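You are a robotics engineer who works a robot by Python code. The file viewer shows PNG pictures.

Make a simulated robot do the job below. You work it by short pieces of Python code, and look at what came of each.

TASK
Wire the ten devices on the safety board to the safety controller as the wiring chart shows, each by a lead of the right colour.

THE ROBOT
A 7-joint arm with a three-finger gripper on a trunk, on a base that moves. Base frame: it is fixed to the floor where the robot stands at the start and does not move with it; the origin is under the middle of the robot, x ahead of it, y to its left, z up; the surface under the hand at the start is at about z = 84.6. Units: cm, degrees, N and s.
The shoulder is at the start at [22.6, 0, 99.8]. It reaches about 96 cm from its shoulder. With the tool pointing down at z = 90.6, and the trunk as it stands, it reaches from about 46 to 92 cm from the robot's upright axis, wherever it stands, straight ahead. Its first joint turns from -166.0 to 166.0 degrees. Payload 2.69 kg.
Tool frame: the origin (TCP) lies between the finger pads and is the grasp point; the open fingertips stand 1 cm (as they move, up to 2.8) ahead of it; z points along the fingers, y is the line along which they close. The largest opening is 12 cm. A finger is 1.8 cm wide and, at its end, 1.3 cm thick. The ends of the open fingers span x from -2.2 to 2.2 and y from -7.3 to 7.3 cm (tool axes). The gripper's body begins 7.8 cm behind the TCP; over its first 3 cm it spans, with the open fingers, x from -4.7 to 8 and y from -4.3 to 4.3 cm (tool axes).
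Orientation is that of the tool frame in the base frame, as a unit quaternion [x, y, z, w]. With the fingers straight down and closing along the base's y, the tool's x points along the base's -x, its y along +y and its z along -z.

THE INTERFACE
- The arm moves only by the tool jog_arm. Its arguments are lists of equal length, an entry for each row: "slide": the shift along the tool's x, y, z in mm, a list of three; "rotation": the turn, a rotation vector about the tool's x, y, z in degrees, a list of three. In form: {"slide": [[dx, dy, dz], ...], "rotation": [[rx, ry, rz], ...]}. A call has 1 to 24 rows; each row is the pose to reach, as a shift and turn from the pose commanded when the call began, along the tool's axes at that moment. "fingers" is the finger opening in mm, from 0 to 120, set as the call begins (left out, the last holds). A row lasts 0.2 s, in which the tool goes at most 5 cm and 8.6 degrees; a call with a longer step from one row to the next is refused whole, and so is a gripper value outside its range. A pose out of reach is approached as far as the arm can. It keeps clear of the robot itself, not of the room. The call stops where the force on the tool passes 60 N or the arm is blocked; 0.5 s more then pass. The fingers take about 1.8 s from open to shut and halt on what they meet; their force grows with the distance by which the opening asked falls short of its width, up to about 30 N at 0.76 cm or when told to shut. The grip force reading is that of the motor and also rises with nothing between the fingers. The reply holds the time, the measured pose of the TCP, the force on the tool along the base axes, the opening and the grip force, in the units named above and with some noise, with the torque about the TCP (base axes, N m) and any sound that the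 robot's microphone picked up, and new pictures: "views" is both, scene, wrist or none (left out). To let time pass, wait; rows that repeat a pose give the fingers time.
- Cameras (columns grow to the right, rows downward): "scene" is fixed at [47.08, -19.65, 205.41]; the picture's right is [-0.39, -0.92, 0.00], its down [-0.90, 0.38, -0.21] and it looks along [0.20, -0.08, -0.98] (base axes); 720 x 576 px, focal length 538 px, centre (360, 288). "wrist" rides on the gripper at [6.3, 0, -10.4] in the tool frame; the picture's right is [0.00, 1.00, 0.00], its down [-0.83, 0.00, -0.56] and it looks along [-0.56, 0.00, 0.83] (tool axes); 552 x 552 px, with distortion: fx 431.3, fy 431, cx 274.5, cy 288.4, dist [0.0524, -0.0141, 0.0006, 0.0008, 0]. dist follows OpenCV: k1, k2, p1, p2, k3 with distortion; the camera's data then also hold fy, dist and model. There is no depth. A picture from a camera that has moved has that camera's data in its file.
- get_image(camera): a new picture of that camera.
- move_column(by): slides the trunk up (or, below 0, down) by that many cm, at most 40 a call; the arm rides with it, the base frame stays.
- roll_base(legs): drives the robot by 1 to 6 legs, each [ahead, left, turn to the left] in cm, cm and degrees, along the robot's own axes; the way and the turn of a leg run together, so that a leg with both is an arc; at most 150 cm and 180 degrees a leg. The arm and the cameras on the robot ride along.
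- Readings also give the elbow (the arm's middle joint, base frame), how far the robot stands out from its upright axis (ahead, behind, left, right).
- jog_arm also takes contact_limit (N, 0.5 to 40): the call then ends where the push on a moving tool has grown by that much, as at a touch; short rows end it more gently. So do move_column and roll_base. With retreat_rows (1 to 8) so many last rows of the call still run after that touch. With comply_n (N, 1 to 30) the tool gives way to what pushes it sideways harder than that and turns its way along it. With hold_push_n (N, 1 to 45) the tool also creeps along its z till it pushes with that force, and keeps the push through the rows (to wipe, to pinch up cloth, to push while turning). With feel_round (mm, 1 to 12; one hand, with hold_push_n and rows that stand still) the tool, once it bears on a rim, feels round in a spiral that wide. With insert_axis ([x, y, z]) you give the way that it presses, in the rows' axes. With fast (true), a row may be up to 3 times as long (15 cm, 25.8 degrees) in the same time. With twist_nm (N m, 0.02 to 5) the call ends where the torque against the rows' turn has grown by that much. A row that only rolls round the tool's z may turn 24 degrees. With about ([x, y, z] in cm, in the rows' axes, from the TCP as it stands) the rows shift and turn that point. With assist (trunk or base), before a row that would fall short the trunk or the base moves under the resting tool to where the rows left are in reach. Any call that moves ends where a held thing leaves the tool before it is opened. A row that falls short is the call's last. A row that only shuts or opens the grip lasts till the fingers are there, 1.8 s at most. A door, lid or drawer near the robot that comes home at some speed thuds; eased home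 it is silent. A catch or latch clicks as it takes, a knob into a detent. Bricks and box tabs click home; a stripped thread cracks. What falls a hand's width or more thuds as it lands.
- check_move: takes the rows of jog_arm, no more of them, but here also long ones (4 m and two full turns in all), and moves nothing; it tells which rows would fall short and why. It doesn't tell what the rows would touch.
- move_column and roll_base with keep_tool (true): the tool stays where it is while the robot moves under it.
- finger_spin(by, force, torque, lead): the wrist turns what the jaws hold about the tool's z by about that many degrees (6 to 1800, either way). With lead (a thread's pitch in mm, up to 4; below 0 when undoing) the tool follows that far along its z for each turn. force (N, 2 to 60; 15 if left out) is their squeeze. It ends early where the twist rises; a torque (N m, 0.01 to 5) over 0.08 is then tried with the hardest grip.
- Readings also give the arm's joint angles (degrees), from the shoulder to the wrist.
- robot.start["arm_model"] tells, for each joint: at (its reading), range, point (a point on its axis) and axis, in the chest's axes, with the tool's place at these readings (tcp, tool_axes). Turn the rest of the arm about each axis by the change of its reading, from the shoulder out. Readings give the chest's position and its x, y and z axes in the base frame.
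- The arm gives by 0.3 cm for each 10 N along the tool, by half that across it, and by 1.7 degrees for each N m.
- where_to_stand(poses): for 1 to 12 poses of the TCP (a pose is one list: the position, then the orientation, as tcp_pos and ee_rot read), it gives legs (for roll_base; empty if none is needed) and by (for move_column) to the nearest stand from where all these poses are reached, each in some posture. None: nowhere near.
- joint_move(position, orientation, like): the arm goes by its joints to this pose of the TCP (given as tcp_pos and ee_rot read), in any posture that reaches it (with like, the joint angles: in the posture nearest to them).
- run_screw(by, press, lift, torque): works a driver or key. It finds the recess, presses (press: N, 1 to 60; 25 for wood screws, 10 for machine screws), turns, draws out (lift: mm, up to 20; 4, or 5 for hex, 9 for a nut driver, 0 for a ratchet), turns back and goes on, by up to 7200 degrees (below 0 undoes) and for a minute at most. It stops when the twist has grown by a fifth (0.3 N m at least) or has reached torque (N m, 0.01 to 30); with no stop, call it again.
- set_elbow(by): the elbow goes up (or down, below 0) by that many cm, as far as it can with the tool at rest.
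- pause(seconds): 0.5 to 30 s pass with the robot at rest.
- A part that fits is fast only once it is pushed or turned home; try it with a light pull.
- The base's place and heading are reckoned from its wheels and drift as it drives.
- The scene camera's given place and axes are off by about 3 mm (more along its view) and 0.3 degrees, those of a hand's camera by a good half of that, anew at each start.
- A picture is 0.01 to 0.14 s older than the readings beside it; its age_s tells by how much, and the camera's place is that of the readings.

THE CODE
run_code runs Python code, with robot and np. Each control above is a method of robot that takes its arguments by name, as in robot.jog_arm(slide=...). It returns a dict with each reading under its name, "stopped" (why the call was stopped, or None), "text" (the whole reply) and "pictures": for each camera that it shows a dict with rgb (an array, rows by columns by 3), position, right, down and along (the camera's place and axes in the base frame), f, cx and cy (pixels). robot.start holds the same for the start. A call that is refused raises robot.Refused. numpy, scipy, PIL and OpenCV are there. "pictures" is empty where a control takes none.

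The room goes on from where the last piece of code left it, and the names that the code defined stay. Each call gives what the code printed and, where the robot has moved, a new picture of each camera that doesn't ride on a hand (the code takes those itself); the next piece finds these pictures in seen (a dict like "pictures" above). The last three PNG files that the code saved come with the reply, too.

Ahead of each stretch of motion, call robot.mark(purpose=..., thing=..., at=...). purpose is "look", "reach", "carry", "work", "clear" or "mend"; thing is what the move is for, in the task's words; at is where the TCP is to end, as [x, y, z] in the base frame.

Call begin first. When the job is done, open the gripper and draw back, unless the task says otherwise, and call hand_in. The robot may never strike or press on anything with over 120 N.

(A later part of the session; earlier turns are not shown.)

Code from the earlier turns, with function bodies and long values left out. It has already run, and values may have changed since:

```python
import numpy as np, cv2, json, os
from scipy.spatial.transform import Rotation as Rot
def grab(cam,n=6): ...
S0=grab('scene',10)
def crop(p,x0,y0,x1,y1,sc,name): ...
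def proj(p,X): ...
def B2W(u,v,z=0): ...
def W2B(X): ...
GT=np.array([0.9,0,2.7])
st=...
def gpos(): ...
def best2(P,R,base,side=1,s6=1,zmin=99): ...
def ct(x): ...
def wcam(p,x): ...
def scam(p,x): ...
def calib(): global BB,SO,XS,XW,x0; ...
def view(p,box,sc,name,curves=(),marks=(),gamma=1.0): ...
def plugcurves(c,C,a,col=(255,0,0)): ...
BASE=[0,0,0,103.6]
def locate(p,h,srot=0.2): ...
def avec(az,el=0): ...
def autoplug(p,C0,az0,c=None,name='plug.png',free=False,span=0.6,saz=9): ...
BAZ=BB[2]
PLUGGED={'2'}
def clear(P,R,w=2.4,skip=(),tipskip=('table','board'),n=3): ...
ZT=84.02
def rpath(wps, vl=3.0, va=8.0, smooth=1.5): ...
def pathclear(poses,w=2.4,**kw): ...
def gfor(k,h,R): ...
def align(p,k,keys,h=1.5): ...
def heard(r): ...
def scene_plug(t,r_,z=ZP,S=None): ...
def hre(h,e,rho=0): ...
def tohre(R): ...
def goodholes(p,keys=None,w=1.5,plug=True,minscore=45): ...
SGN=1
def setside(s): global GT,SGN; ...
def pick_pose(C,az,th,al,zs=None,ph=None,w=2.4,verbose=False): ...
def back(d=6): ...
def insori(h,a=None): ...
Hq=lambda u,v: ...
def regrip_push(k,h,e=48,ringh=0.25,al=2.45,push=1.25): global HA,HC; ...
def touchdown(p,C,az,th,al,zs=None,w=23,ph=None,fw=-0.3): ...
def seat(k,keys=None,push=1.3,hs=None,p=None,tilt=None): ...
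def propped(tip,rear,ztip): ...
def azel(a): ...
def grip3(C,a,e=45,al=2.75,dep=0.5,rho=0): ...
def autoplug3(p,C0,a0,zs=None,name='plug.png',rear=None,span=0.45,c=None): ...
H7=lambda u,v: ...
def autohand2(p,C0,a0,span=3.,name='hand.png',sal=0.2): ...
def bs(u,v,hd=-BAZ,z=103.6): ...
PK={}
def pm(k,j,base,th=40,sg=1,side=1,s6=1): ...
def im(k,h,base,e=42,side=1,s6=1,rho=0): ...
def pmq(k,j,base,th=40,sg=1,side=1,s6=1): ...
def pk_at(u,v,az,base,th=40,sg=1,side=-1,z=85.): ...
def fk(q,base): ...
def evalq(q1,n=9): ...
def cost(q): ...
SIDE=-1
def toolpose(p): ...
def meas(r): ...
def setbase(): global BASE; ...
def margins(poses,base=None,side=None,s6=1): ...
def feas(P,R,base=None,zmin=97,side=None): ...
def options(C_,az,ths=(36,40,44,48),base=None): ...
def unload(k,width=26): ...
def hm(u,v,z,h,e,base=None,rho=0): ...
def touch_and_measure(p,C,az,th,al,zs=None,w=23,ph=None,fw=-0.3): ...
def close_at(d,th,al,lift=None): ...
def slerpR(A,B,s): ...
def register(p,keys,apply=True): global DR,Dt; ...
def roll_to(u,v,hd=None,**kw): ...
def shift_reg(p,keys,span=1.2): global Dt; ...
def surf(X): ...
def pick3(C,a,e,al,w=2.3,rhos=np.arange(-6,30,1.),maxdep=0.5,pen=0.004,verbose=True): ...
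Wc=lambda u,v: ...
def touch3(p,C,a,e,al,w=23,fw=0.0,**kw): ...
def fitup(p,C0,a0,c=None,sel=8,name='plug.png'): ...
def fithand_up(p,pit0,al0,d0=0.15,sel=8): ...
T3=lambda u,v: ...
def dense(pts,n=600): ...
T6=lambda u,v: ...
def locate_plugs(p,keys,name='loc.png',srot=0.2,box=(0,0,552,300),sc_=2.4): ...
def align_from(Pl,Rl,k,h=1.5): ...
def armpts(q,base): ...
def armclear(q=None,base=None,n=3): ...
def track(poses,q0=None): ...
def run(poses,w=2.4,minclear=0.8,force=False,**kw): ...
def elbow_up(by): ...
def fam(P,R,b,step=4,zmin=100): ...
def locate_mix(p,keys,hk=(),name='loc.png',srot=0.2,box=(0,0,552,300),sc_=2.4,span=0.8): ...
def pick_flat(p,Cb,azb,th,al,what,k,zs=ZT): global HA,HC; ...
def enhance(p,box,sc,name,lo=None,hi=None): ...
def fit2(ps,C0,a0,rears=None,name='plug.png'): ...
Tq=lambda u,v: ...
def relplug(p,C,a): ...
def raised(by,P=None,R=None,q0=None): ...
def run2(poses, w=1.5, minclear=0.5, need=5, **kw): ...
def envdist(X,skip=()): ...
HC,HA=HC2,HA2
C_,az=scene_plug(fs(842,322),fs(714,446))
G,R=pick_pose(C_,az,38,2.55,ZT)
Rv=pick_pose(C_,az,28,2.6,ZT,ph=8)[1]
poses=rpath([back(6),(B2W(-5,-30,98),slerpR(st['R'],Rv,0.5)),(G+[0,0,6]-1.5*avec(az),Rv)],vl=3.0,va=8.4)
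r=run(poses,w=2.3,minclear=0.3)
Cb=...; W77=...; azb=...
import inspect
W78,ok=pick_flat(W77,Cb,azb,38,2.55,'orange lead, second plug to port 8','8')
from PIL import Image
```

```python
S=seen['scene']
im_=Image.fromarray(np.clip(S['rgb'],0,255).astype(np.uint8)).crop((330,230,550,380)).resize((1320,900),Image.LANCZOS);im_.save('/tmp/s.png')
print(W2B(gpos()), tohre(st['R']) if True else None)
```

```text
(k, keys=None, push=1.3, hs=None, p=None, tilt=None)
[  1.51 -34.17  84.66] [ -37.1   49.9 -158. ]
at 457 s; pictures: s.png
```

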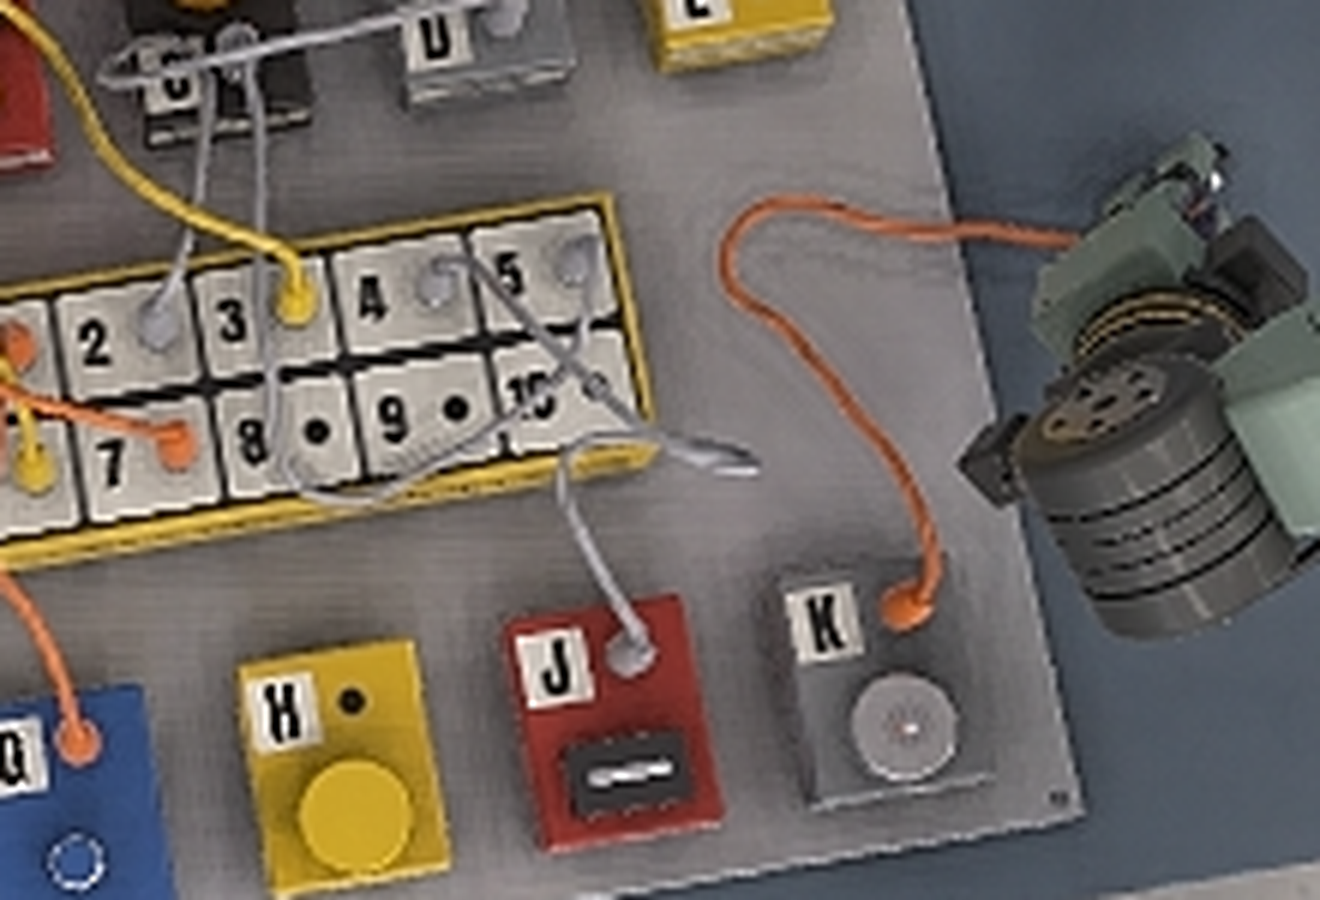

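```python
for h in (10,20,30,40,50,60,75,90):
    Ri=insori(h);G=gfor('8',0,Ri);P=G-Ri@GT
    m,q,E=best2(P,Ri,BASE,SIDE,zmin=97)
    print(h,clear(P,Ri,2.3,n=3),int(m),None if q is None else np.round(q))
print(st['last']['joints'] if 'joints' in st['last'] else st['last'].keys())
```

```text
10 [(0.05, 'tips', 'ctl'), (2.04, 'tips', 'plug7'), (2.39, 'box', 'Htop')] 12 [  -3.  112.  -99.  115. -121.  100.  122.]
20 [(0.05, 'tips', 'ctl'), (2.23, 'tips', 'plug7'), (2.67, 'palm', 'plugJ')] 17 [   4.  106.  -94.  121. -129.   97.  112.]
30 [(0.05, 'tips', 'ctl'), (1.45, 'box', 'plugJ'), (2.5, 'tips', 'plug3')] 21 [  11.  100.  -90.  126. -135.   93.  101.]
40 [(0.05, 'tips', 'ctl'), (1.14, 'box', 'plugJ'), (2.09, 'tips', 'plug3')] 18 [  17.  102.  -90.  129. -135.   81.   95.]
50 [(0.05, 'tips', 'ctl'), (1.17, 'box', 'plugJ'), (1.75, 'tips', 'plug3')] 16 [  24.  103.  -90.  130. -134.   67.   87.]
60 [(0.05, 'tips', 'ctl'), (1.51, 'tips', 'plug3'), (1.86, 'box', 'plugJ')] 16 [  29.  104.  -91.  130. -132.   54.   77.]
75 [(0.05, 'tips', 'ctl'), (1.37, 'tips', 'plug3'), (2.05, 'links', 'plug4')] 20 [  35.  100.  -90.  126. -118.   40.   49.]
90 [(0.05, 'tips', 'ctl'), (0.68, 'links', 'plug4'), (1.2, 'palm', 'plug5')] 28 [ 37.  92. -86. 118. -92.  39.   9.]
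dict_keys(['stopped', 'text', 'time', 'tcp_pos', 'ee_rot', 'wrist_force', 'mean force', 'ft_torque', 'grip_width', 'finger_force', 'joint angles', 'elbow', "joints allow a turn about the tool's z of", 'trunk travel left (down, up)', 'robot x, y, heading', 'stands out', 'chest position', 'chest axes', 'pictures'])
at 457 s; pictures: none, as the robot has not moved
```

```python
Ri=insori(22);R0=st['R'].copy()
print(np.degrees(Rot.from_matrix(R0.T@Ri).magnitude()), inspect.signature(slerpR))
def trial(wps,**kw):
    poses=rpath(wps,vl=3,va=8.4,**kw);qs=track(poses)
    print(len(poses),pathclear(poses,1.5),min(armclear(q,n=1)[0]+(i,) for i,q in enumerate(qs)),margins(poses))
    for i in range(0,len(poses),3): print(i,np.round(W2B(poses[i][0]+poses[i][1]@GT),1),np.round(qs[i]),clear(*poses[i],1.5,n=1))
    print(np.round(qs[-1]))
    return poses
poses=trial([(B2W(1.5,-34,90),slerpR(R0,Ri,0.04)),(B2W(-1,-26,101),slerpR(R0,Ri,0.4)),(B2W(-4,-12,106),slerpR(R0,Ri,0.8)),(B2W(-3.5,-1,103),Ri),(gfor('8',5.0,Ri),Ri)])
```

```text
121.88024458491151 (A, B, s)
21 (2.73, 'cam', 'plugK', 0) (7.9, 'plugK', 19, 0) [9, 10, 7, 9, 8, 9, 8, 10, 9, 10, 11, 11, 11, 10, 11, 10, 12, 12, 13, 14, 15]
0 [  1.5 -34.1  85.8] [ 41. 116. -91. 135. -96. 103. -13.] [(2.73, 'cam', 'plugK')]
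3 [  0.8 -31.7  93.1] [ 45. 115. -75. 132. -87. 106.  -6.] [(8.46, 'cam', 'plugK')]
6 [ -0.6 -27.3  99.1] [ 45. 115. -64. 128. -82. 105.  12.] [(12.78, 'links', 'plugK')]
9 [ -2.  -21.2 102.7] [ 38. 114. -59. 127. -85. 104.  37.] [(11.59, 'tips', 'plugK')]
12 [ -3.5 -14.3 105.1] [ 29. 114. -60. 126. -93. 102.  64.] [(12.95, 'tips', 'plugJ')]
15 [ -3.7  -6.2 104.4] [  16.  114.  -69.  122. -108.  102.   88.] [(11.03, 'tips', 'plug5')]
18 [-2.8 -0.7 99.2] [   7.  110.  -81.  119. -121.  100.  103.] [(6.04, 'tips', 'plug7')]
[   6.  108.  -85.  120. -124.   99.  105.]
at 457 s; pictures: none, as the robot has not moved
```

```python
robot.mark(purpose='carry',thing='orange lead, second plug to port 8',at=[float(v) for v in np.round(poses[-1][0],1)])
r=run(poses,w=1.5)
W79=grab('wrist')
c=wcam(W79,XW)
view(W79,(0,0,552,552),2,'/tmp/w.png',marks=[(proj(c,np.array([SO[k] for k in SO if (SO[k]-c['position'])@c['along']>3])),(255,0,0))])
```

```text
21 rows; clear (2.73, 'cam', 'plugK', 0) arm (7.9, 'plugK', 19, 0) margins [9, 10, 7, 9, 8, 9, 8, 10, 9, 10, 11, 11, 11, 10, 11, 10, 12, 12, 13, 14, 15] q end [   6.  108.  -85.  120. -124.   99.  105.]
every row is in reach
t 461.3 tcp [64.41, -33.77, 97.29] F [-0.4, -0.8, -0.2] T [0.01, -0.02, 0.03] grip 1.54 29.5 q [7.2, 109.9, -85.7, 120.1, -122.5, 96.6, 105.1] elb [56.95, -71.26, 113.66]
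   err [ 0.08 -0.11 -0.01] [-0.17  0.25 -0.  ]
arm clear now [(14.2, 'plugJ', 19)]
at 461 s; pictures: scene, w.png
```

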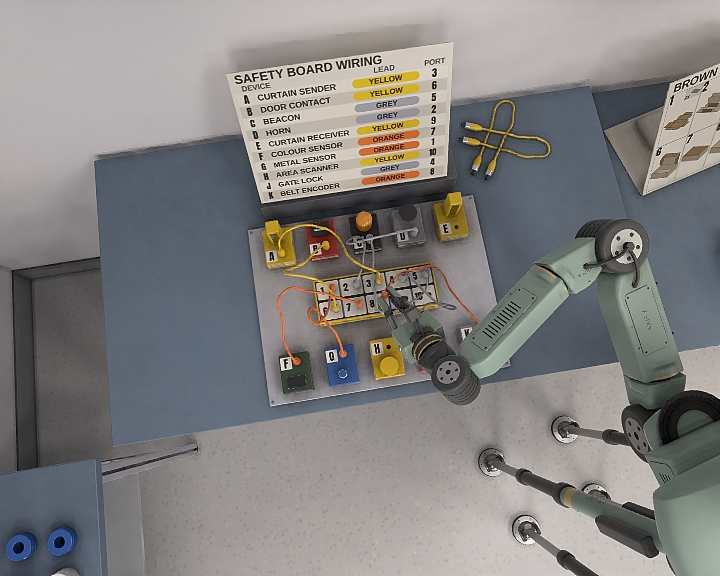

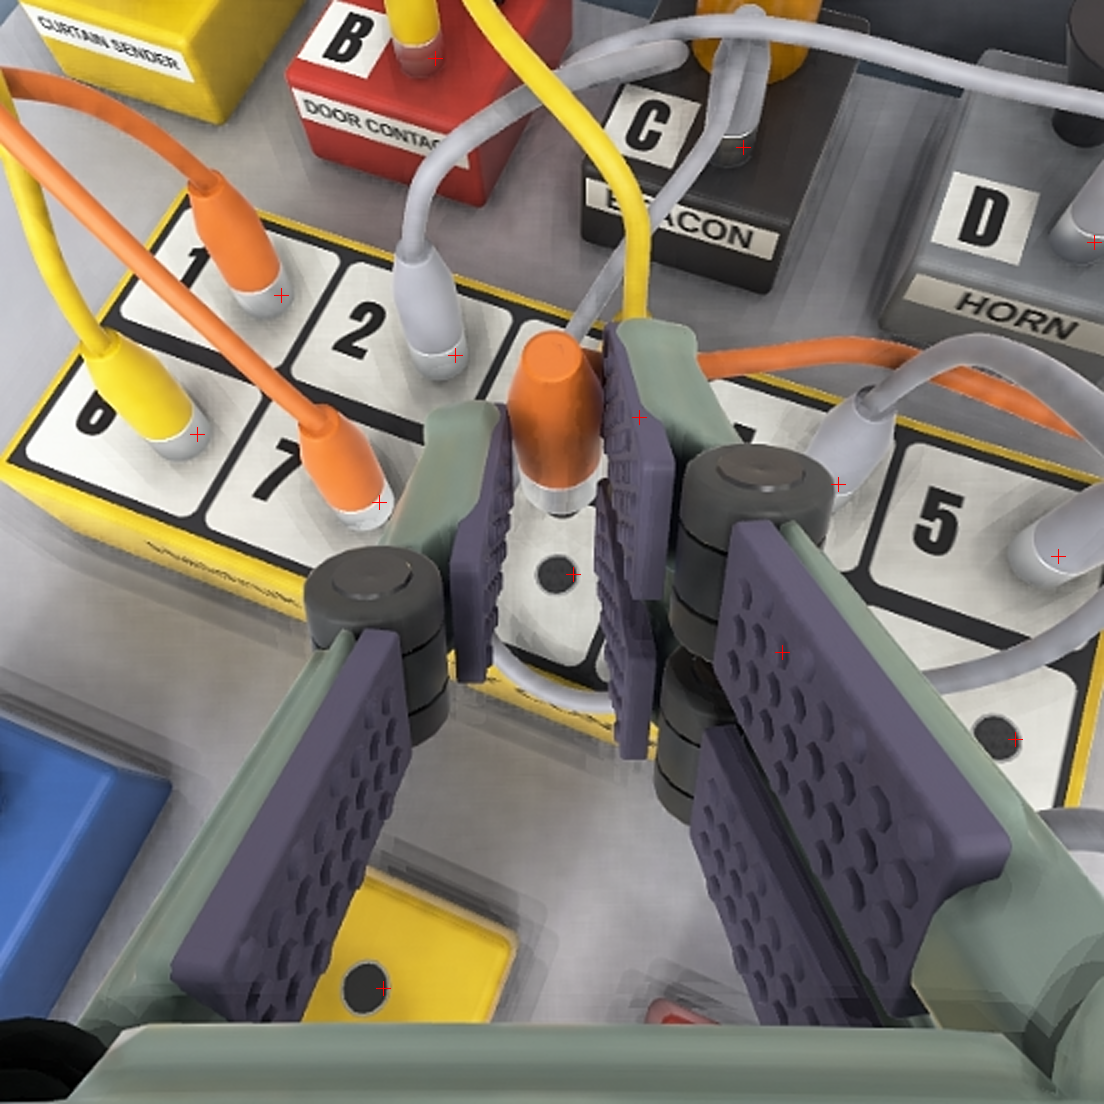

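```python
print(HC,HA)
out=autohand2(W79,HC,HA);print(out)
hs=goodholes(W79,['8','10','H']);Pl,Rl=locate(W79,hs);print(Pl+Rl@HC-SO['8'],Rl@HA)
crop(seen['scene'],330,230,550,380,6,'/tmp/s.png')
```

```text
[-1.25  0.11  4.21] [-0.81  0.03  0.59]
in hand: pitch 37.2 yaw 2.3 along 2.63 depth 0.08 y 0.02 score 6.60 [-1.24  0.13  4.23]
(array([-1.24,  0.13,  4.23]), array([-0.8 ,  0.04,  0.6 ]))
holes {'8': ([-0.06, 0.39], 85), 'H': ([-0.05, 0.37], 91)}
locate shift [ 0.06 -0.39  0.02  0.    0.01 -0.05] res 0.08
[ 0.16 -0.13  5.  ] [-0.01 -0.   -1.  ]
at 461 s; pictures: hand.png, s.png
```

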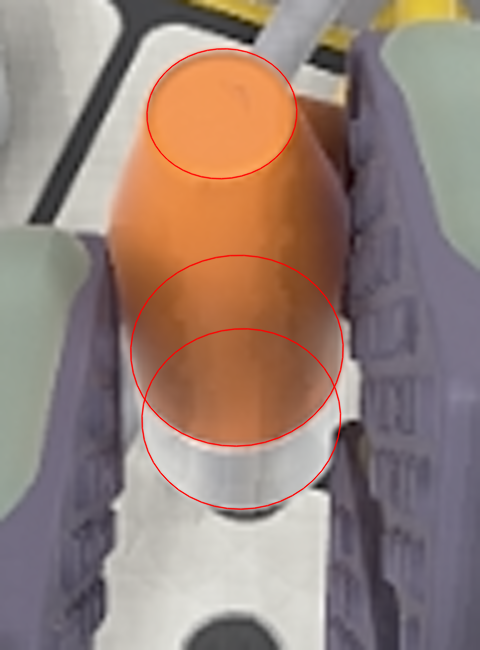

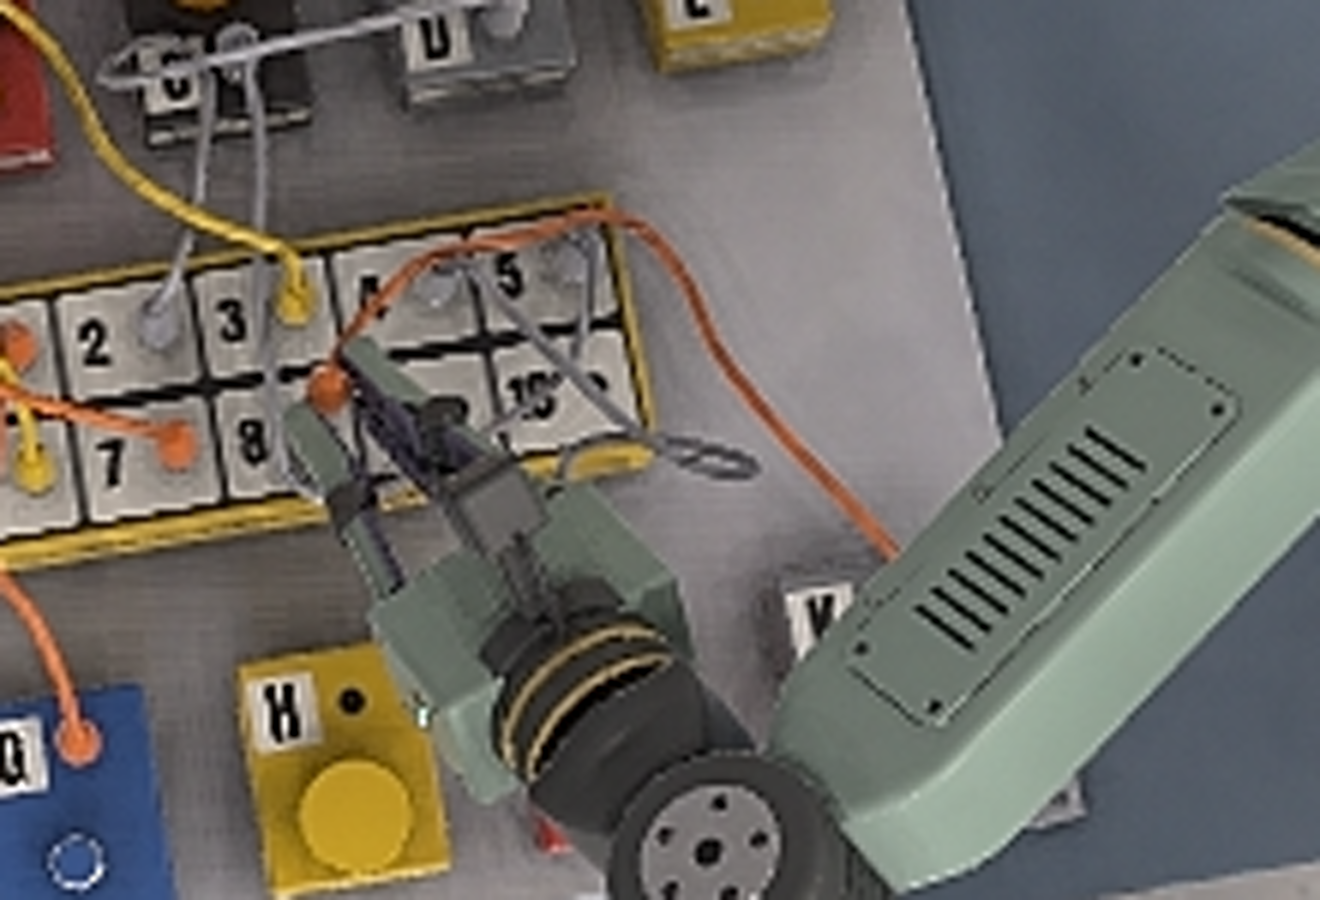

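```python
HC,HA=out
r=align(W79,'8',['8','10','H'])
W80=grab('wrist')
view(W80,(100,80,552,552),2,'/tmp/w.png')
hs=goodholes(W80,['8','10','H','9']);print(hs)
```

```text
holes {'8': ([-0.06, 0.39], 85), 'H': ([-0.05, 0.37], 91)}
locate shift [ 0.06 -0.39  0.02  0.    0.01 -0.05] res 0.08
now: ring - hole [ 0.18 -0.15  5.  ] axis [ 0.01 -0.01 -1.  ]
t 462.5 tcp [64.3, -33.38, 93.8] F [-0.1, -0.6, 0.3] T [-0.03, 0.01, -0.02] grip 1.54 30.0 q [6.5, 107.3, -89.4, 121.4, -126.1, 95.7, 108.3] elb [57.41, -71.12, 112.16]
   err [-0.07  0.27 -0.05] [ 0.38 -0.14  0.2 ]
holes {}
{}
at 463 s; pictures: scene, w.png
```

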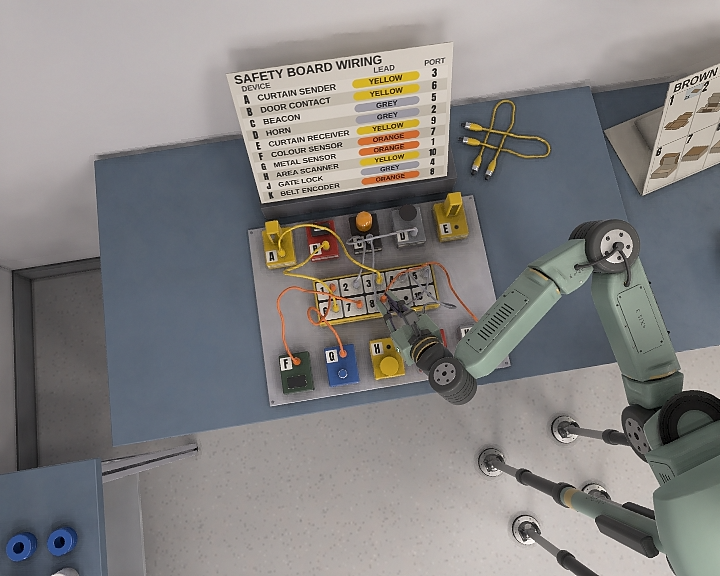

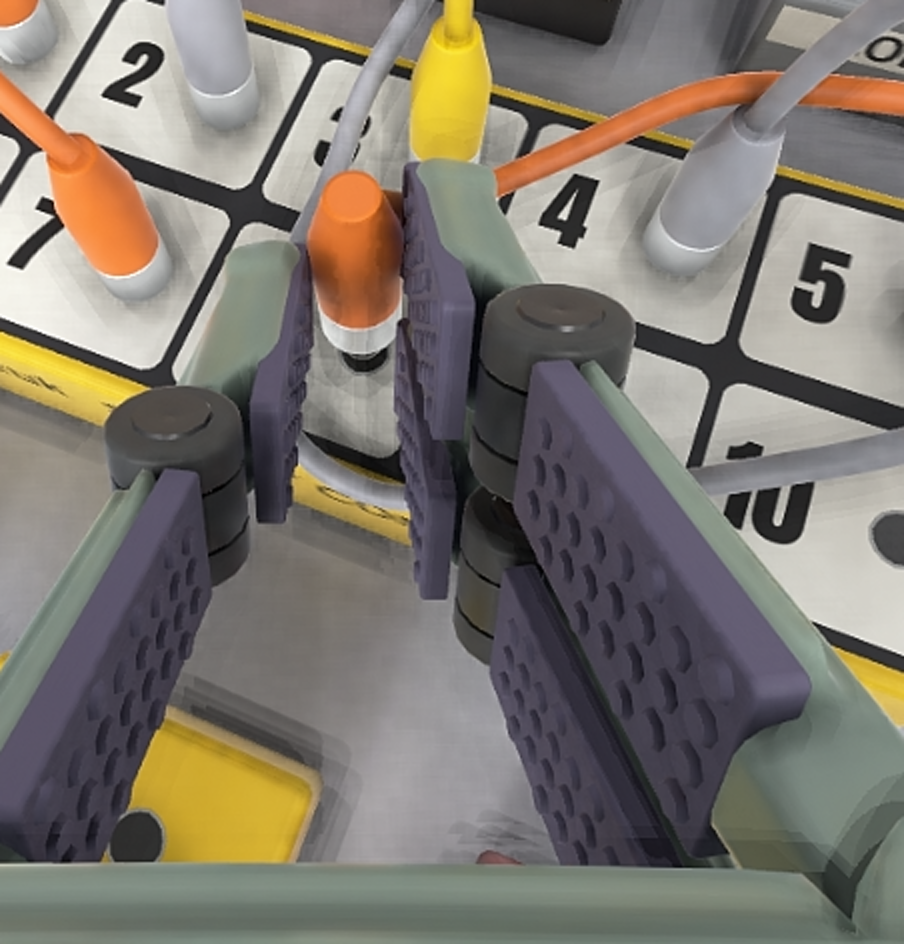

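```python
Pl,Rl=locate_mix(W80,['7','2','4'],['H'])
print(Pl+Rl@HC-SO['8'],Rl@HA, st['P']+st['R']@HC-SO['8'])
```

```text
(p, keys, hk=(), name='loc.png', srot=0.2, box=(0, 0, 552, 300), sc_=2.4, span=0.8)
shift [-0.02 -0.37  0.03 -0.19  0.16 -0.05] score 5.81
[0.03 0.05 1.51] [-0.  0. -1.] [0.  0.  1.5]
at 463 s; pictures: loc.png
```

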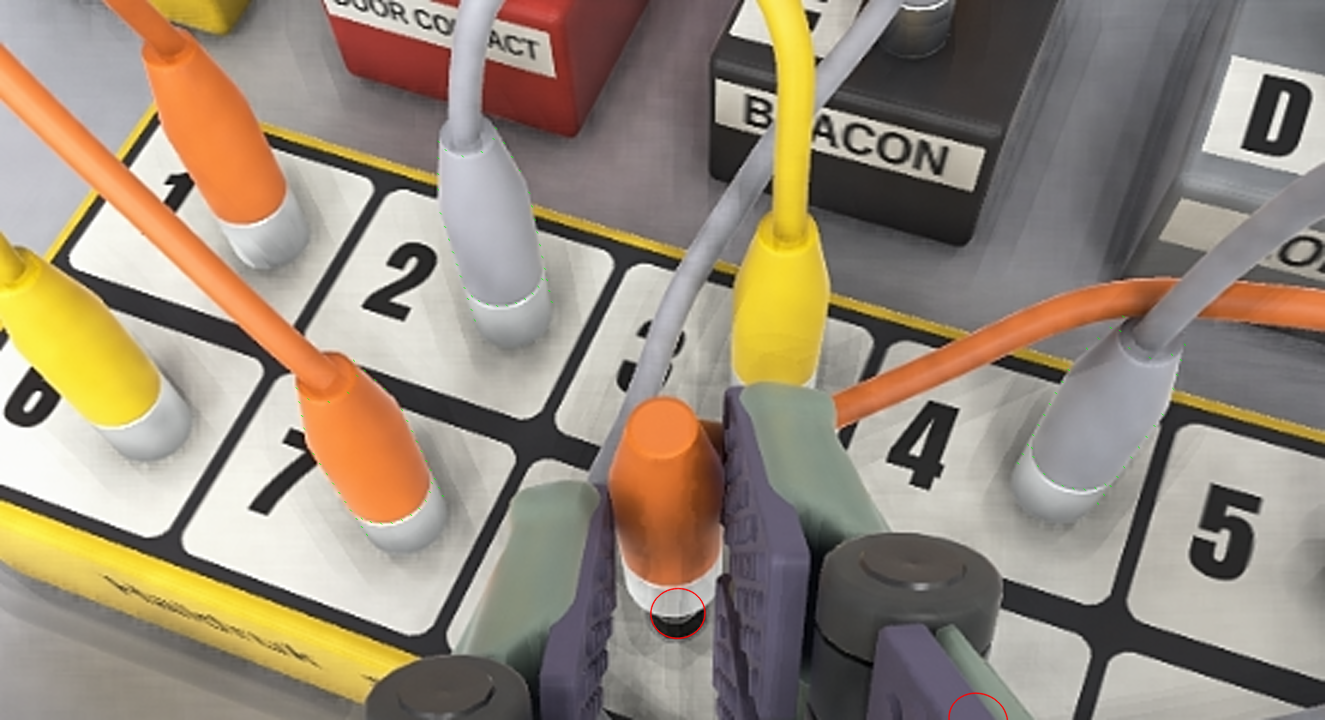

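```python
st['P'],st['R']=Pl,Rl
r=seat('8',hs={},p=W80)
print(heard(st['last']))
W81=grab('wrist');view(W81,(100,80,552,552),2,'/tmp/w.png')
```

```text
ring - hole [0.03 0.05 1.51]
t 464.5 tcp [64.31, -33.45, 92.9] F [-0.5, -0.1, 2.3] T [0.03, -0.05, 0.0] grip 1.48 29.6 q [6.4, 106.8, -90.4, 121.9, -127.1, 95.6, 109.1] elb [57.61, -71.0, 111.83]
   err [-0.06  0.21 -0.05] [ 0.29 -0.46  0.17]
finger gap 0.08, tilt 7 -> 0.34
t 467.2 tcp [64.49, -33.61, 92.22] F [0.5, -0.8, 19.8] T [0.0, -0.51, -0.02] grip 1.48 29.9 q [6.8, 105.2, -88.6, 119.1, -122.3, 94.5, 106.0] elb [57.89, -71.08, 111.07]
   extra {'heard': 'snap'} 
   err [-0.01  0.03  0.85] [ 0.63 -1.69 -0.33]
snap
at 467 s; pictures: scene, w.png
```

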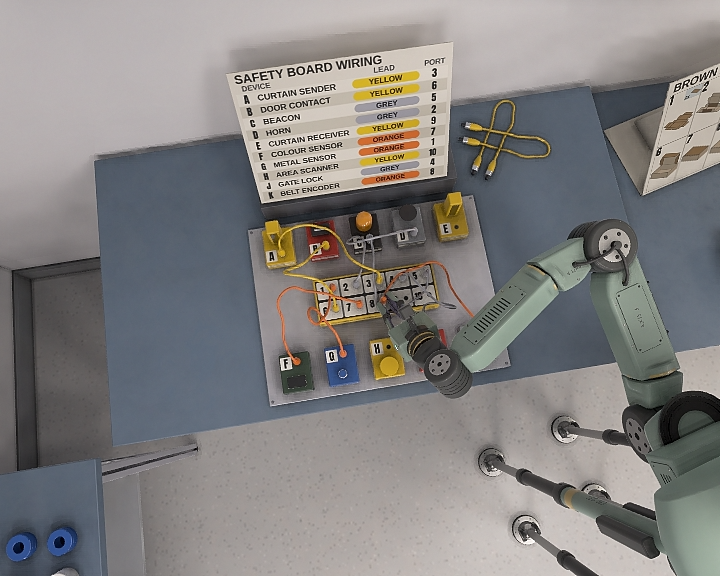

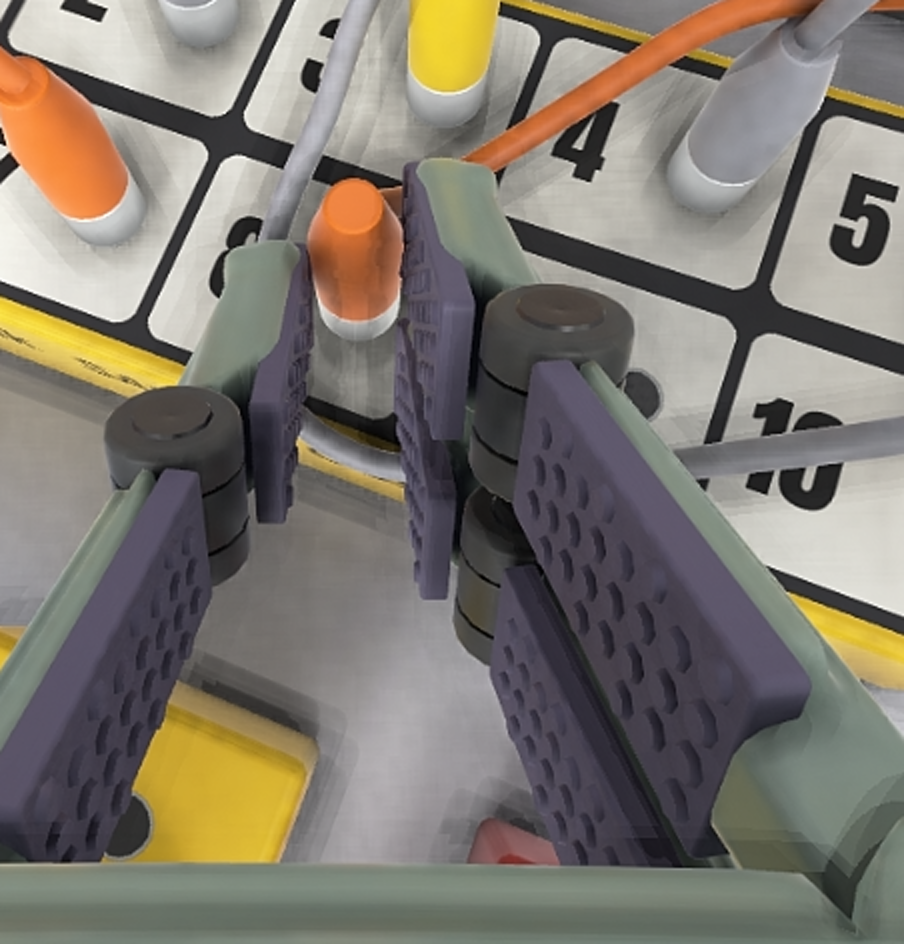

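```python
r=unload('8',width=23)
S=grab('scene',4) if True else None
enh=crop(S,445,85,565,195,9,'/tmp/s.png')
print({k:(np.round(W2B(v[0]),1) if isinstance(v,(tuple,list)) else v, v[1] if isinstance(v,(tuple,list)) else None) for k,v in PK.items() if k[0] in('y2','y3')})
```

```text
t 467.8 tcp [64.54, -33.59, 92.25] F [1.8, 1.5, 5.6] T [0.05, -0.17, 0.0] grip 1.48 29.7 q [6.9, 105.4, -88.1, 118.7, -121.3, 94.4, 105.3] elb [57.82, -71.06, 111.1]
   err [0.04 0.05 0.05] [ 0.28 -0.95 -0.2 ]
{('y2', 0): (array([ 38.6, -28.4,  84.8]), np.float64(55.26528729515699)), ('y2', 1): (array([ 34.8, -27.1,  84.8]), np.float64(55.55252741169624)), ('y3', 0): (array([ 26.7, -28. ,  84.8]), np.float64(133.8389237632956)), ('y3', 1): (array([ 25. , -31.1,  84.8]), np.float64(131.62517432883106))}
(t, r_, z=84.76, S=None)
at 469 s; pictures: scene, s.png
```

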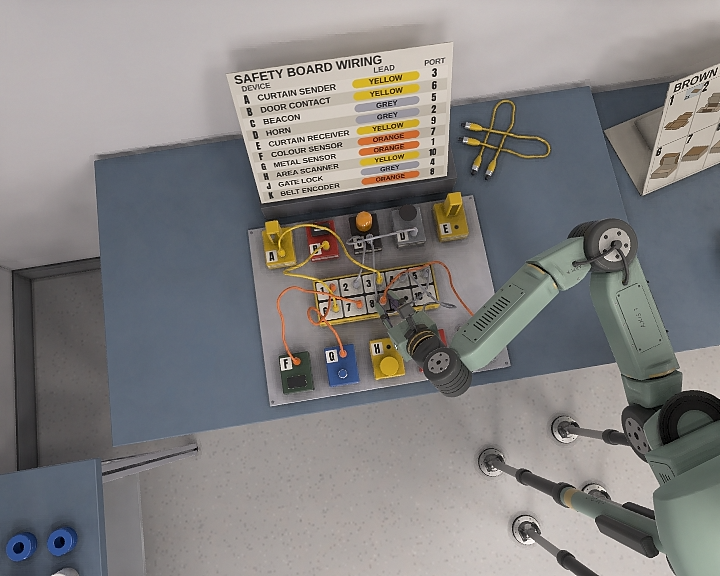

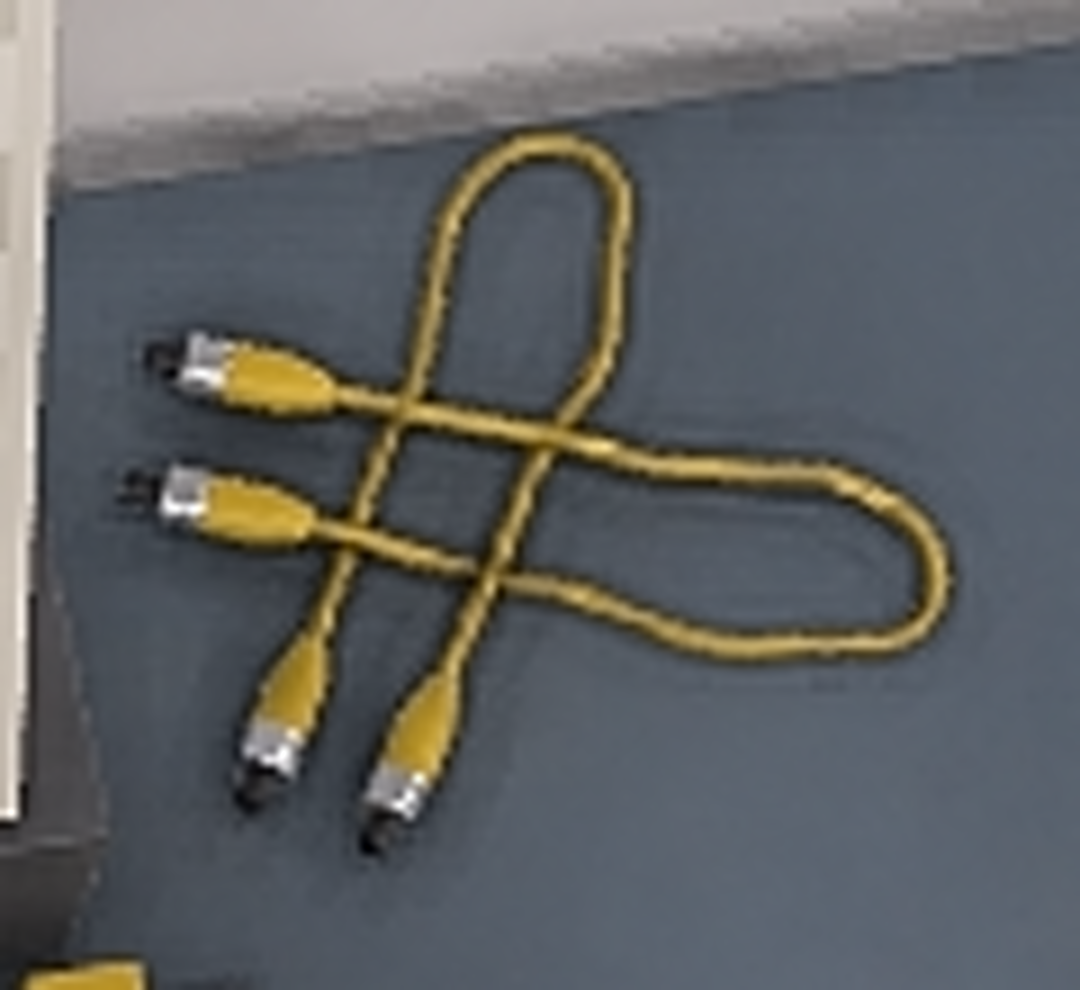

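```python
def hand_for(th,al=2.6):
    a=np.array([-np.cos(np.radians(th))*SGN,0,np.sin(np.radians(th))]);return GT+al*a,a
print(GT,hand_for(37.2,2.63),HC,HA)
def table(k,ths,hs_,extra=(),reach=True):
    add=[e for e in extra if e not in PLUGGED]
    for e in add: PLUGGED.add(e)
    try:
        for th in ths:
            C,A=hand_for(th);out=[]
            for h in hs_:
                Ri=insori(h,A);P=SO[k]-Ri@C;c=clear(P,Ri,2.3,n=4);c=[x for x in c if not(x[1]=='tips' and x[2] in('ctl','dev'+k,k))][0]
                out.append('%d:%.1f %s/%s%s'%(h,c[0],c[1],c[2],' m%d'%feas(P,Ri) if reach else ''))
            print(k,extra,th,' | '.join(out))
    finally:
        for e in add: PLUGGED.discard(e)
table('H',(40,),(-120,-90,-60,-30,0,20,40,60,75,90,105,120,135),('10','9'),reach=False)
table('9',(40,),(-30,-15,0,15,30,45,60,75,90),('10','H'),reach=False)
table('9',(40,),(-30,-15,0,15,30,45,60,75,90),(),reach=False)
table('10',(40,),(-30,-15,0,15,30,45,60,75,90,120),('9',),reach=False)
table('E',(10,20,40),(0,30,45,60,75,90,105,120),(),reach=False)
```

```text
[0.9 0.  2.7] (array([-1.19,  0.  ,  4.29]), array([-0.8,  0. ,  0.6])) [-1.24  0.13  4.23] [-0.8   0.04  0.6 ]
H ('10', '9') 40 -120:0.2 tips/Htop | -90:-0.1 tips/Htop | -60:-1.0 tips/Htop | -30:-1.2 tips/Htop | 0:-0.2 tips/Htop | 20:-0.4 tips/Htop | 40:-0.6 tips/Htop | 60:-0.4 tips/Htop | 75:-0.1 tips/Htop | 90:-0.0 tips/Htop | 105:0.3 tips/Htop | 120:0.9 tips/Htop | 135:0.8 box/plug9
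9 ('10', 'H') 40 -30:1.0 box/plugH | -15:1.2 box/plugH | 0:2.0 links/plugJ | 15:1.2 box/plugJ | 30:1.1 box/plugJ | 45:0.2 links/plug10 | 60:-0.6 tips/plug10 | 75:-0.4 tips/plug10 | 90:0.4 links/plug10
9 () 40 -30:1.3 links/plug8 | -15:1.8 tips/plug8 | 0:2.0 links/plugJ | 15:1.2 box/plugJ | 30:1.1 box/plugJ | 45:1.9 tips/plug4 | 60:1.5 tips/plug4 | 75:1.4 tips/plug4 | 90:0.7 links/plug5
10 ('9',) 40 -30:1.3 links/plug9 | -15:1.8 box/plugJ | 0:1.7 box/plugJ | 15:2.2 tips/plug9 | 30:1.8 box/plugK | 45:1.7 box/plugK | 60:1.5 tips/plug5 | 75:1.4 tips/plug5 | 90:1.4 tips/plug5 | 120:0.8 tips/plug5
E () 10 0:-0.2 wrist/K | 30:2.1 links/E | 45:1.5 tips/Etop | 60:0.9 tips/Etop | 75:0.6 tips/Etop | 90:0.6 tips/Etop | 105:0.3 tips/Etop | 120:-0.1 tips/Etop
E () 20 0:0.3 wrist/plugK | 30:1.9 tips/Etop | 45:1.3 tips/Etop | 60:0.8 tips/Etop | 75:0.6 tips/Etop | 90:0.6 tips/Etop | 105:0.3 tips/Etop | 120:-0.1 tips/Etop
E () 40 0:2.3 tips/Etop | 30:1.5 tips/Etop | 45:0.9 tips/Etop | 60:0.5 tips/Etop | 75:0.5 tips/Etop | 90:0.6 tips/Etop | 105:0.3 tips/Etop | 120:-0.1 links/Etop
at 469 s; pictures: none, as the robot has not moved
```

```python
sc=scam(S0,XS)
f=lambda u,v:np.array([445+(u+.5)/9-.5,85+(v+.5)/9-.5])
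for nm,t,r_ in (('y2_0',(147,357),(335,392)),('y2_1',(122,487),(315,525)),('y3_0',(248,803),(320,635)),('y3_1',(372,850),(450,672))):
    C,az=scene_plug(f(*t),f(*r_));print(nm,np.round(W2B(C),1),round(az-BAZ,1))
C,az=PK['y2',1]
options(C,az,ths=(36,40,44))
print(st['last']["joints allow a turn about the tool's z of"],st['last']['joint angles'],st['last']['stands out'],st['last']['trunk travel left (down, up)'],BASE)
```

```text
y2_0 [ 38.6 -28.4  84.8] 68.9
y2_1 [ 34.9 -27.   84.8] 68.4
y3_0 [ 26.8 -28.   84.8] 146.8
y3_1 [ 25.1 -31.1  84.8] 146.0
1 36 roll 13.0 depth 0.24 [(3.18, 'links', 'table'), (4.27, 'tips', 'stand')] m 35 [ 33.  88. -78.  43. -66.  79. 137.]
1 40 roll 14.0 depth 0.19 [(2.97, 'links', 'table'), (4.3, 'tips', 'stand')] m 35 [ 36.  87. -79.  46. -62.  76. 136.]
1 44 roll 15.0 depth 0.14 [(2.75, 'links', 'table'), (4.01, 'cam', 'table')] m 36 [ 38.  86. -80.  48. -59.  73. 136.]
-1 36 roll 13.0 depth 0.24 [(3.18, 'links', 'table'), (5.06, 'tips', 'stand')] m 44 [ 45.  79. -72.  77. -99.  68. -31.]
-1 40 roll 14.0 depth 0.19 [(2.97, 'links', 'table'), (5.0, 'tips', 'stand')] m 45 [ 47.  78. -73.  79. -97.  63. -33.]
-1 44 roll 15.0 depth 0.14 [(2.75, 'links', 'table'), (4.79, 'box', 'table')] m 46 [ 49.  77. -74.  81. -95.  58. -35.]
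[80.0, -280.0] [6.9, 105.4, -88.1, 118.7, -121.2, 94.4, 105.3] [68.3, 30.6, 40.2, 30.6] [-59.1, 2.2] [np.float64(-0.4776467365562109), np.float64(-70.37182029805568), np.float64(0.28882093478031456), 103.0]
at 469 s; pictures: none, as the robot has not moved
```

```python
setside(1)
G,R=pick_pose(C,az,41,2.52,ZT);Rv=pick_pose(C,az,33,2.6,ZT,ph=8)[1]
R0=st['R'].copy();print(tohre(R0),tohre(Rv),np.degrees(Rot.from_matrix(R0.T@Rv).magnitude()))
Gp=G+[0,0,6.5]-2*avec(az)
def trial(wps,w=2.3,**kw):
    poses=rpath(wps,vl=3.3,va=8.4,**kw);qs=track(poses)
    print(len(poses),pathclear(poses,w),min(armclear(q,n=1)[0]+(i,) for i,q in enumerate(qs)),margins(poses))
    for i in list(range(0,len(poses),3))+[len(poses)-1]: print(i,np.round(W2B(poses[i][0]+poses[i][1]@GT),1),np.round(tohre(poses[i][1])),np.round(qs[i]),clear(*poses[i],w,n=1))
    return poses
b=back(5)
poses=trial([(b[0]+[0,0,2],R0),(B2W(-5,-6,104),slerpR(R0,Rv,0.12)),(B2W(8,-26,105),slerpR(R0,Rv,0.55)),(B2W(28,-31,98),slerpR(R0,Rv,0.95)),(Gp,Rv)])
```

```text
[23.5 43.4  3.2] [  81.4   56.2 -165.5] 147.22307655225447
24 (0.5, 'tips', 'plug8', 0) (6.2, 'wall', 19, 23) [18, 15, 15, 11, 11, 11, 11, 13, 13, 15, 16, 17, 19, 19, 20, 23, 23, 25, 26, 26, 26, 28, 29, 30]
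0 [-2.9 -0.5 92.2] [24. 43.  3.] [   6.  106.  -87.  119. -120.   96.  105.] [(0.5, 'tips', 'plug8')]
3 [-5.3 -3.6 99.9] [22. 46. 10.] [   8.  109.  -74.  119. -109.  104.  109.] [(7.16, 'tips', 'plug8')]
6 [ -2.2 -10.3 104.2] [21. 54. 31.] [ 19. 110. -64. 117. -97. 105. 120.] [(10.89, 'tips', 'plug5')]
9 [  2.8 -18.  104.6] [26. 62. 58.] [ 32. 104. -57. 115. -90. 105. 129.] [(11.85, 'tips', 'plug5')]
12 [  8.1 -25.3 104.7] [40. 67. 94.] [ 42.  99. -54. 108. -85. 104. 136.] [(12.02, 'tips', 'Etop')]
15 [ 16.  -28.  102.2] [ 62.  67. 137.] [ 43.  94. -56.  93. -85. 101. 142.] [(8.64, 'tips', 'chart')]
18 [ 24.3 -30.1  99.3] [ 77.  62. 173.] [ 40.  91. -56.  74. -86.  98. 147.] [(6.83, 'tips', 'chart')]
21 [ 31.3 -31.2  93.6] [  81.   57. -168.] [ 35.  88. -57.  54. -87.  93. 145.] [(6.42, 'tips', 'stand')]
23 [ 33.2 -31.3  91.1] [  81.   56. -166.] [ 32.  87. -58.  48. -87.  91. 143.] [(5.79, 'tips', 'stand')]
at 469 s; pictures: none, as the robot has not moved
```

```python
robot.mark(purpose='reach',thing='yellow lead, first plug',at=[float(v) for v in np.round(G-R@GT,1)])
r=run(poses,w=2.3,minclear=0.4)
W82=grab('wrist')
Cb,azb=autoplug(W82,C,az,free=True,span=1)
view(W82,(0,0,552,552),2,'/tmp/w.png')
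```

```text
24 rows; clear (0.5, 'tips', 'plug8', 0) arm (6.2, 'wall', 19, 23) margins [18, 15, 15, 11, 11, 11, 11, 13, 13, 15, 16, 17, 19, 19, 20, 23, 23, 25, 26, 26, 26, 28, 29, 30] q end [ 32.  87. -58.  48. -87.  91. 143.]
every row is in reach
t 474.2 tcp [94.2, -72.3, 93.36] F [0.7, -0.7, 1.2] T [-0.02, -0.01, 0.02] grip 2.3 0.0 q [32.7, 91.0, -66.8, 44.8, -78.1, 88.4, 140.4] elb [55.0, -87.31, 103.51]
   err [-0.03  0.03 -0.45] [-0.2   0.76  0.42]
arm clear now [(5.5, 'wall', 19)]
free fit [ 0.62  0.08 -2.77 -0.91  0.03] score 8.04
plug ring front [ 96.31 -66.8   84.76] [ 35.03 -26.46  84.76] az 52.7 shift [ 0.64  0.09 -2.84] score 8.01
at 474 s; pictures: scene, plug.png, w.png
```

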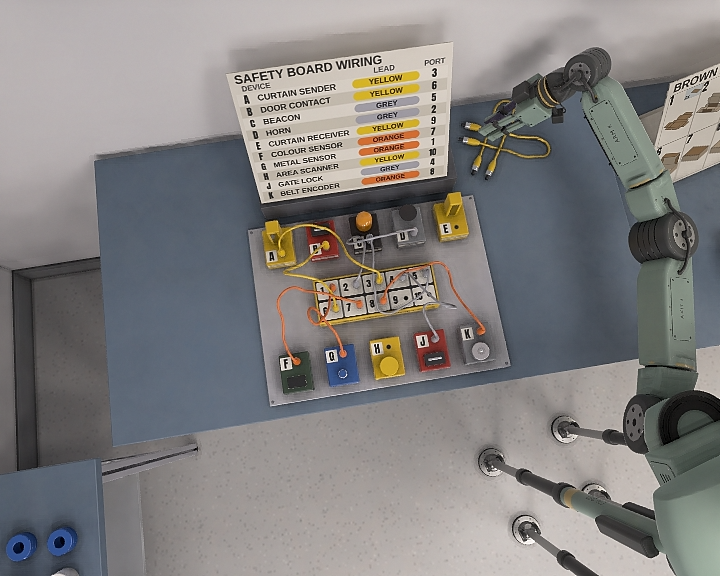

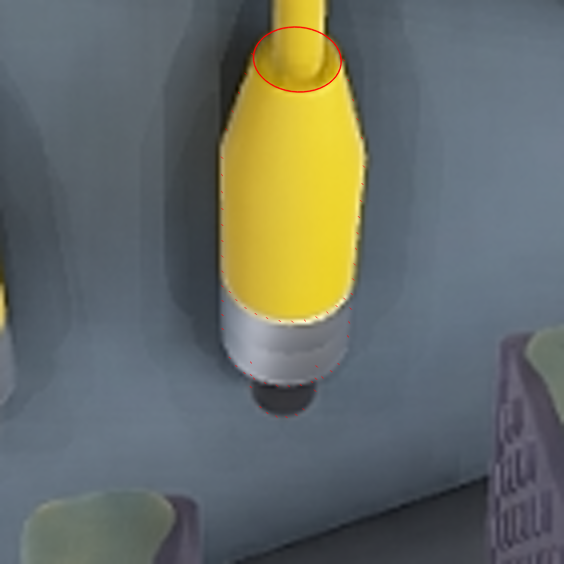

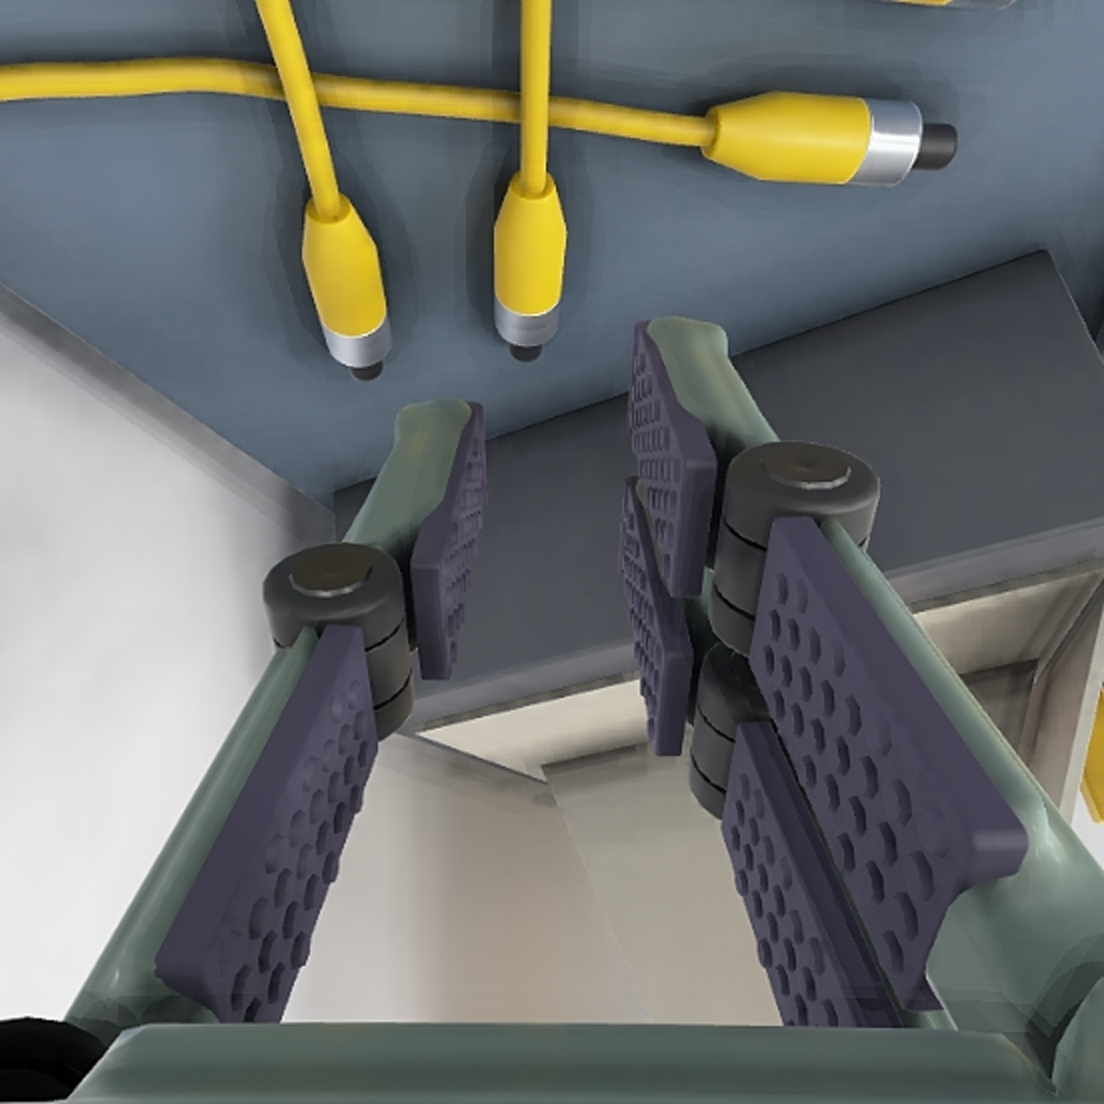

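```python
G,R=pick_pose(Cb,azb,41,2.52,ZT)
q=track([(G-R@GT,R)])[0];ac=armclear(q,n=3);print(np.round(q),ac)
if ac[0][0]>2.5:
    W83,ok=pick_flat(W82,Cb,azb,41,2.52,'yellow lead, first plug to port 10','10')
    print(ok,HC,HA,armclear(n=2))
```

```text
[ 35.  81. -65.  50. -77.  79. 144.] [(5.6, 'wall', 19), (6.4, 'table2', 7), (6.7, 'table', 7)]
roll 15.0 depth 0.18
clear (3.22, 'links', 'table', 4) margin 31
every row is in reach
t 475.6 tcp [95.41, -70.54, 87.48] F [-0.3, 1.4, -0.5] T [0.02, -0.02, -0.04] grip 2.3 0.0 q [34.5, 82.0, -64.1, 48.3, -76.8, 80.5, 143.7] elb [54.14, -88.23, 97.24]
   err [-0.16  0.    0.02] [ 0.05  0.07 -0.07]
t 477.1 tcp [95.54, -70.36, 87.22] F [0.3, 0.3, 0.4] T [-0.03, -0.01, -0.02] grip 2.3 0.1 q [34.5, 81.8, -64.2, 48.4, -76.8, 80.3, 143.6] elb [54.39, -88.02, 97.64]
   extra {'stopped in row 5': "the force on the tool changed by as much as was asked; the commanded pose now lies on the row's line, as far along as the tool got"} 
   err [-0.03  0.18  0.56] [ 0.05  0.07 -0.07]
grip point - plan [0.12 0.05 0.02] [0.   0.   0.02]
free fit [ 0.18 -0.03 -0.09 -0.29 -0.01] score 5.87
plug ring front [ 96.43 -66.7   84.76] [ 35.13 -26.33  84.76] az 52.6 shift [ 0.15 -0.03 -0.14] score 5.86
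along 2.56 lat 0.03 dyaw -0.1
t 478.1 tcp [95.53, -70.35, 87.25] F [-0.9, 1.5, 1.1] T [0.03, 0.05, -0.01] grip 1.53 29.5 q [34.5, 81.8, -64.2, 48.3, -76.8, 80.3, 143.6] elb [54.39, -88.02, 97.64]
   extra {'mean force': [-0.11, 0.06, 0.62]} 
   err [-0.04  0.19  0.12] [ 0.05  0.07 -0.07]
in hand: pitch 42.0 yaw 0.1 along 2.49 depth 0.20 y 0.03 score 5.93 [-1.09  0.04  4.22]
True [-1.09  0.04  4.22] [-0.74  0.    0.67] [(5.3, 'wall', 19), (6.4, 'table2', 7)]
at 479 s; pictures: scene, touch.png, plug.png, hand.png
```

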